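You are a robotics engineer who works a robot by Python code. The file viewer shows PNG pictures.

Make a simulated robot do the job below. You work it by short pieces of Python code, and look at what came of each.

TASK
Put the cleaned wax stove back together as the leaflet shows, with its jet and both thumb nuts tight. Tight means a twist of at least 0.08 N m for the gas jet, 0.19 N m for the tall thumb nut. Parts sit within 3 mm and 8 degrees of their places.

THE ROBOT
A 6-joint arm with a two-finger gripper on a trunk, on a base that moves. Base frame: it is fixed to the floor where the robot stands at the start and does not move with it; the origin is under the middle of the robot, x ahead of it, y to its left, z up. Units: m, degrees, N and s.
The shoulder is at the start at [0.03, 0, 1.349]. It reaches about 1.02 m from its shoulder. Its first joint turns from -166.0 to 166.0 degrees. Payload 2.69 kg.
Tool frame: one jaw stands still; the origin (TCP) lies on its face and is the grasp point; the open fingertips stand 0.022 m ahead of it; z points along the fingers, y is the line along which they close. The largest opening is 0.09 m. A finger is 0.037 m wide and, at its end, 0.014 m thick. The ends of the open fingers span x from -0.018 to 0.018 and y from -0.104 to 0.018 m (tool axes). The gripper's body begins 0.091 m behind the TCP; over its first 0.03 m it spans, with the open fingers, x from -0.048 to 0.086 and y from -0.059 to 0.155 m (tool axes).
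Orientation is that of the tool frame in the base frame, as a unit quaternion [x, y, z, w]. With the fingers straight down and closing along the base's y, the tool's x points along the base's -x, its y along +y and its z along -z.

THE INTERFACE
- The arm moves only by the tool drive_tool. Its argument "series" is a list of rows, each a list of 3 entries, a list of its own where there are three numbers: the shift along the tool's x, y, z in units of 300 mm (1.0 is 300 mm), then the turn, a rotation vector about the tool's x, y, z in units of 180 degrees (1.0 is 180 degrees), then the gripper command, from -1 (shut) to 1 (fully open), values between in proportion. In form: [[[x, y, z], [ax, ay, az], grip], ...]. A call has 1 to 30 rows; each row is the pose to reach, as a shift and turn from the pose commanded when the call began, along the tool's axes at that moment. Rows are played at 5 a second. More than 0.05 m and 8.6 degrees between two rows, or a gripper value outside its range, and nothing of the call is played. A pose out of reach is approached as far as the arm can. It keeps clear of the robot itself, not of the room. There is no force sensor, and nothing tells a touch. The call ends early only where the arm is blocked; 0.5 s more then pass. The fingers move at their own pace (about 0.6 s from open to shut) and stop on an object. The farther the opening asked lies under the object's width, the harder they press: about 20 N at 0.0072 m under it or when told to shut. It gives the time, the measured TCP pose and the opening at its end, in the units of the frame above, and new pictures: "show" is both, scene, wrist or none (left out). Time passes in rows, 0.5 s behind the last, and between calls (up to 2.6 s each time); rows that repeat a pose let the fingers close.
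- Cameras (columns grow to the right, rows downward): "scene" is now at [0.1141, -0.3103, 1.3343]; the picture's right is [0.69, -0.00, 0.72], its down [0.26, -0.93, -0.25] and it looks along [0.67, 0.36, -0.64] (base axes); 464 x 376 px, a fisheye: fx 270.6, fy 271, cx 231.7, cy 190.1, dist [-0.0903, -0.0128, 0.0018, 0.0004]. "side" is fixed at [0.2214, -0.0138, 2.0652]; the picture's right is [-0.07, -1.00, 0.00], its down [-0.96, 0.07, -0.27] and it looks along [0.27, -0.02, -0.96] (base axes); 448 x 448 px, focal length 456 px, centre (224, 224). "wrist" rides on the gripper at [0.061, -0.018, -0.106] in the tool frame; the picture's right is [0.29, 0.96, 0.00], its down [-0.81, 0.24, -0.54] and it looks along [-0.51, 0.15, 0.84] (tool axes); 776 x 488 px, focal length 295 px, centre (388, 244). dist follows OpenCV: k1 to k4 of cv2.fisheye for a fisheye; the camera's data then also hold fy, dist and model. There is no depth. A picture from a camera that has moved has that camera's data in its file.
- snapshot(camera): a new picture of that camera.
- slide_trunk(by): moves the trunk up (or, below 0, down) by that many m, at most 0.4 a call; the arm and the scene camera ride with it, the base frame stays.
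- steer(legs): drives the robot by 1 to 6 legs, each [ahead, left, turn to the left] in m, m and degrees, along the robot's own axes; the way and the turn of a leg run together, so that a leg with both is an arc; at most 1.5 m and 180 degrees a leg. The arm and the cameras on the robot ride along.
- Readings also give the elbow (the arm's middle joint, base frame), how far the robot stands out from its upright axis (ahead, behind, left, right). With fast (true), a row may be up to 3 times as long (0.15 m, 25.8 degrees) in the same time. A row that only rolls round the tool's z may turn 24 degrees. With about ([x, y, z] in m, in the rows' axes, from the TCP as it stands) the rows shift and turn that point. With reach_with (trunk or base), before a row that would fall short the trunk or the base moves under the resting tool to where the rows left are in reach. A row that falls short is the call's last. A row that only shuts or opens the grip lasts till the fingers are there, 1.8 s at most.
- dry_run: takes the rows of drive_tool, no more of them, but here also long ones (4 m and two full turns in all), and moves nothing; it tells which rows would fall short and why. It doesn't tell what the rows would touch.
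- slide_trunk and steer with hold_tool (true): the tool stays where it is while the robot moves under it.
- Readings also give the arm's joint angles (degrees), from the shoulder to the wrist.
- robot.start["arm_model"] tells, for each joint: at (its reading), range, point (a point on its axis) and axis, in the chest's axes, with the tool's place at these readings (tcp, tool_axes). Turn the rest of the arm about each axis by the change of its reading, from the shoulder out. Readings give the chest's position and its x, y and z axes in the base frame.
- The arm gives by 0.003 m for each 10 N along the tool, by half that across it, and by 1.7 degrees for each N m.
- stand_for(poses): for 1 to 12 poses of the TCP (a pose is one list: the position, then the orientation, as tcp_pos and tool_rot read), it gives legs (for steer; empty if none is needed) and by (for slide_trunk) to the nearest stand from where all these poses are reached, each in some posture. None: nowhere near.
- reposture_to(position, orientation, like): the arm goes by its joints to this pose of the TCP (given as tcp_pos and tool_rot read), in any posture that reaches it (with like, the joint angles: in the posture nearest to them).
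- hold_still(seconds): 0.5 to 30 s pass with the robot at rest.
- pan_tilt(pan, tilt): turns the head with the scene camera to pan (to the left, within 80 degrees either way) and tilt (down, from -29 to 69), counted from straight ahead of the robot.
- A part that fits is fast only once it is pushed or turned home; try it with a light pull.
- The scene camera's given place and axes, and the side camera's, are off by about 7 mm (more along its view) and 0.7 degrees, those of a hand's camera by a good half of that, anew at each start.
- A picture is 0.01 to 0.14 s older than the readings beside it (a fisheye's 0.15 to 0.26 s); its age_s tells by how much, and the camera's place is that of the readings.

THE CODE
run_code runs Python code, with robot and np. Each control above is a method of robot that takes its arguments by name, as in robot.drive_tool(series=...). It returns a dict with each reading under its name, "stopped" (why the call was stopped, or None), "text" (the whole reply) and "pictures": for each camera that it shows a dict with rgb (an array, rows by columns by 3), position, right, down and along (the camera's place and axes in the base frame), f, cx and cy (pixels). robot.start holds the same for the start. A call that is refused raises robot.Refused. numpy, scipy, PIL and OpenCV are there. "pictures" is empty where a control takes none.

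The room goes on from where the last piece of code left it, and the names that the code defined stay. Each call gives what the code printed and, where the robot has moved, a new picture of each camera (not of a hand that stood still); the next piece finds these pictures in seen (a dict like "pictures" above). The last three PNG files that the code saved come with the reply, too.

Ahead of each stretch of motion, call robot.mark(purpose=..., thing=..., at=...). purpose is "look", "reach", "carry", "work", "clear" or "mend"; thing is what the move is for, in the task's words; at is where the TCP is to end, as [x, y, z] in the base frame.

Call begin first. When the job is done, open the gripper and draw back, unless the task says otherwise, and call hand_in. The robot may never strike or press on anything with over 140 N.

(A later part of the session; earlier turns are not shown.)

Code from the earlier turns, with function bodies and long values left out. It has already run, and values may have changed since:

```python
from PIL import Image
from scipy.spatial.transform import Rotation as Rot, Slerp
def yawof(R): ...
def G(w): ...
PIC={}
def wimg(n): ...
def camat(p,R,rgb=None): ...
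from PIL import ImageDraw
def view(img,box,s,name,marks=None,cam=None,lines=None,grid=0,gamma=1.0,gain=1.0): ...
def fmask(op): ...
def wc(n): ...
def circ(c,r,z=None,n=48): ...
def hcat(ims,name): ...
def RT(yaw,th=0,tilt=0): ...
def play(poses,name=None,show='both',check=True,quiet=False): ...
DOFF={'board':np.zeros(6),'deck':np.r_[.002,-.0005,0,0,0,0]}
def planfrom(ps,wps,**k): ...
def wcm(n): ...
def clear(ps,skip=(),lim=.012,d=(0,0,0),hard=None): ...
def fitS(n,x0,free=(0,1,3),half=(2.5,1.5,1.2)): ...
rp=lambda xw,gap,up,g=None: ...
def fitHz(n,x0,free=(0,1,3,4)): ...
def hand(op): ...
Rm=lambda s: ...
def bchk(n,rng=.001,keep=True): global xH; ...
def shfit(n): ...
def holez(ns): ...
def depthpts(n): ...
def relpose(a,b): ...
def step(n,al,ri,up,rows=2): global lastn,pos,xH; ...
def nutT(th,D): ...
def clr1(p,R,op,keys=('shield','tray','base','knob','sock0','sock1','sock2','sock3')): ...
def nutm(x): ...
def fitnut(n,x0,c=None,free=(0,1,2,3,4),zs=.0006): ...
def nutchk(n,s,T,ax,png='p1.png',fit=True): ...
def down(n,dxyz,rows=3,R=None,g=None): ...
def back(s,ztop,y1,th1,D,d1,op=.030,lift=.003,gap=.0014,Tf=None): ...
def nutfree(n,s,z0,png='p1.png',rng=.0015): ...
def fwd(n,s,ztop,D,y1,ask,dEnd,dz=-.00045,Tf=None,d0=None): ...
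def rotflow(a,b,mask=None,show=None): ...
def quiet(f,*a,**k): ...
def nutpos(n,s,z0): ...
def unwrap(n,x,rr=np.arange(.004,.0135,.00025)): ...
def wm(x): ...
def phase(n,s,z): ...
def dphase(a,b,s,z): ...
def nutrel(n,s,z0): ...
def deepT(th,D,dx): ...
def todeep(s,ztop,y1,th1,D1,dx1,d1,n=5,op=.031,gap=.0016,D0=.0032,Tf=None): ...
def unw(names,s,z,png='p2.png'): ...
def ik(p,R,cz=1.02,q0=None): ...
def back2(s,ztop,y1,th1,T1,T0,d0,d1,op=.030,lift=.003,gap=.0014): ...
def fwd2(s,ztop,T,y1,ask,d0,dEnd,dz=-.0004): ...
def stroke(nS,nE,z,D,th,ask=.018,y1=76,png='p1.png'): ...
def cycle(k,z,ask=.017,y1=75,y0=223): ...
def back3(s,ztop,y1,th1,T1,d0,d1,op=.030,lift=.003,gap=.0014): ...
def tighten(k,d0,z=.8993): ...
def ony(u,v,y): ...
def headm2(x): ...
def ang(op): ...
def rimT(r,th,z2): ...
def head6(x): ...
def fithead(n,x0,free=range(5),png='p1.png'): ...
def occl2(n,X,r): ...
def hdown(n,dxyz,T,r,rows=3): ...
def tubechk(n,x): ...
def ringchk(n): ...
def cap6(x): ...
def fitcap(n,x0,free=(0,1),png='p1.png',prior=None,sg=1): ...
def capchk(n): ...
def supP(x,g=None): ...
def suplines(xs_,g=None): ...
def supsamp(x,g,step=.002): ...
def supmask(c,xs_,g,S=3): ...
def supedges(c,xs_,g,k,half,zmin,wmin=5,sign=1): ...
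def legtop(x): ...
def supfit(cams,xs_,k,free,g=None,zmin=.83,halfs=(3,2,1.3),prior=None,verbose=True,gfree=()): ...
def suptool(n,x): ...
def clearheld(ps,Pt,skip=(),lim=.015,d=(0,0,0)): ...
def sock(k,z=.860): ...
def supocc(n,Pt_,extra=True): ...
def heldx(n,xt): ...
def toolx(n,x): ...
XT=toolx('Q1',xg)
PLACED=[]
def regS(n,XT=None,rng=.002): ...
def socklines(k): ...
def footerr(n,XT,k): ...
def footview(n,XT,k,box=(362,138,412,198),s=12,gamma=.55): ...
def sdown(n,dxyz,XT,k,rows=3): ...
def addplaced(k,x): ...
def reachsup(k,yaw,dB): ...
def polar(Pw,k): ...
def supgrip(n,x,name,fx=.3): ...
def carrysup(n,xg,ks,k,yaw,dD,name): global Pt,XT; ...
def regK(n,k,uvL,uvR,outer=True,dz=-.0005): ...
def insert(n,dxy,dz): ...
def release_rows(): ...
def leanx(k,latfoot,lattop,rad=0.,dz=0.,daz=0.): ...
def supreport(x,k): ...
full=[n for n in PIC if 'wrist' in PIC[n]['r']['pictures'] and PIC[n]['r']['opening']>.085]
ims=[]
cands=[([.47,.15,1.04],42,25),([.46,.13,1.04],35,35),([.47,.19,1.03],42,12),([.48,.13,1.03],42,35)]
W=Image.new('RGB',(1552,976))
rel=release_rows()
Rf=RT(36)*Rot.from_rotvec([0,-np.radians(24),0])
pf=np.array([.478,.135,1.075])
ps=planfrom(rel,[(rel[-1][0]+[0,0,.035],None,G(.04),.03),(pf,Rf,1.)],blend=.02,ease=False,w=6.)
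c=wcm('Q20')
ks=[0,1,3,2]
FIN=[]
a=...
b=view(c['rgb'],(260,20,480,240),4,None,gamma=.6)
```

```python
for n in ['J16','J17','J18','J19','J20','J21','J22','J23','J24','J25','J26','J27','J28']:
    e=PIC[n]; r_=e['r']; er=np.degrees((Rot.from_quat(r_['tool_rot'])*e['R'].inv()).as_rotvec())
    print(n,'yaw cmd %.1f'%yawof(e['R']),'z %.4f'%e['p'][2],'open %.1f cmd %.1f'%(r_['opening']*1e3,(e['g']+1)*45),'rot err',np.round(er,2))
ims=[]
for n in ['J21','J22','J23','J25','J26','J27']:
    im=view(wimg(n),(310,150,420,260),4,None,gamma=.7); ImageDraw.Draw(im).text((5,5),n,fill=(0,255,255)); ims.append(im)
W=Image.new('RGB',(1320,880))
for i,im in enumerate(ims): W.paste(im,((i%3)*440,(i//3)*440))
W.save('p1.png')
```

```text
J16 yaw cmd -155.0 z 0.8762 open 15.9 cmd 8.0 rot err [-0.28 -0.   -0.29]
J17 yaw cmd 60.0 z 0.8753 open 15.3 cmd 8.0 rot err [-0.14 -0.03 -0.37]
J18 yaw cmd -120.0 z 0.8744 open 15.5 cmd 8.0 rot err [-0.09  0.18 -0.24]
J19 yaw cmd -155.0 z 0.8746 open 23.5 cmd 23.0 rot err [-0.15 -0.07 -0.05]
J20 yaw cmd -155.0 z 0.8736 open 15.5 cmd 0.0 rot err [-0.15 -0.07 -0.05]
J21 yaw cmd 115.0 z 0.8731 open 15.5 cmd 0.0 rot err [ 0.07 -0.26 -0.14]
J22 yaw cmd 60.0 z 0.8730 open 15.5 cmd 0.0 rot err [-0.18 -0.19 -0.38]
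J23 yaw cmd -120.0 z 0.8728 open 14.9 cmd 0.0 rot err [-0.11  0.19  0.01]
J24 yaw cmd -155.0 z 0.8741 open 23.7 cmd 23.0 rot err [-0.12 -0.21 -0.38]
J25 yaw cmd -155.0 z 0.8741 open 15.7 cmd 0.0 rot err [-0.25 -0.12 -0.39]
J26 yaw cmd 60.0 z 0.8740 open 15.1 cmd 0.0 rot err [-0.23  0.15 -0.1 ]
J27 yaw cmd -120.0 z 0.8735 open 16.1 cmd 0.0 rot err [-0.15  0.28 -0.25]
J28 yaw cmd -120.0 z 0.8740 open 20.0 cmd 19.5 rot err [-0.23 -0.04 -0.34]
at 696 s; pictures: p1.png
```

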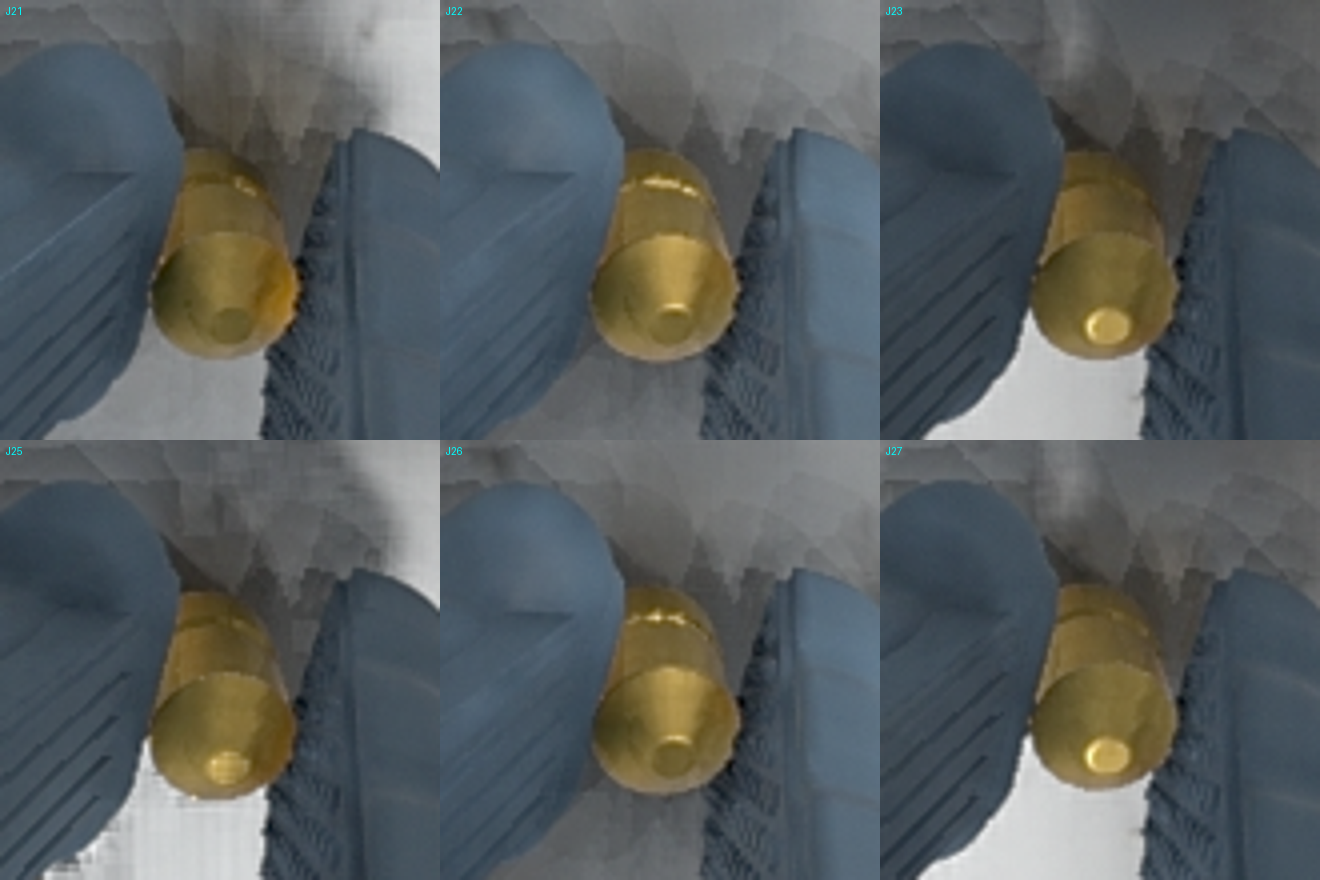

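Request:
hand_in()

```text
Handed in.
```

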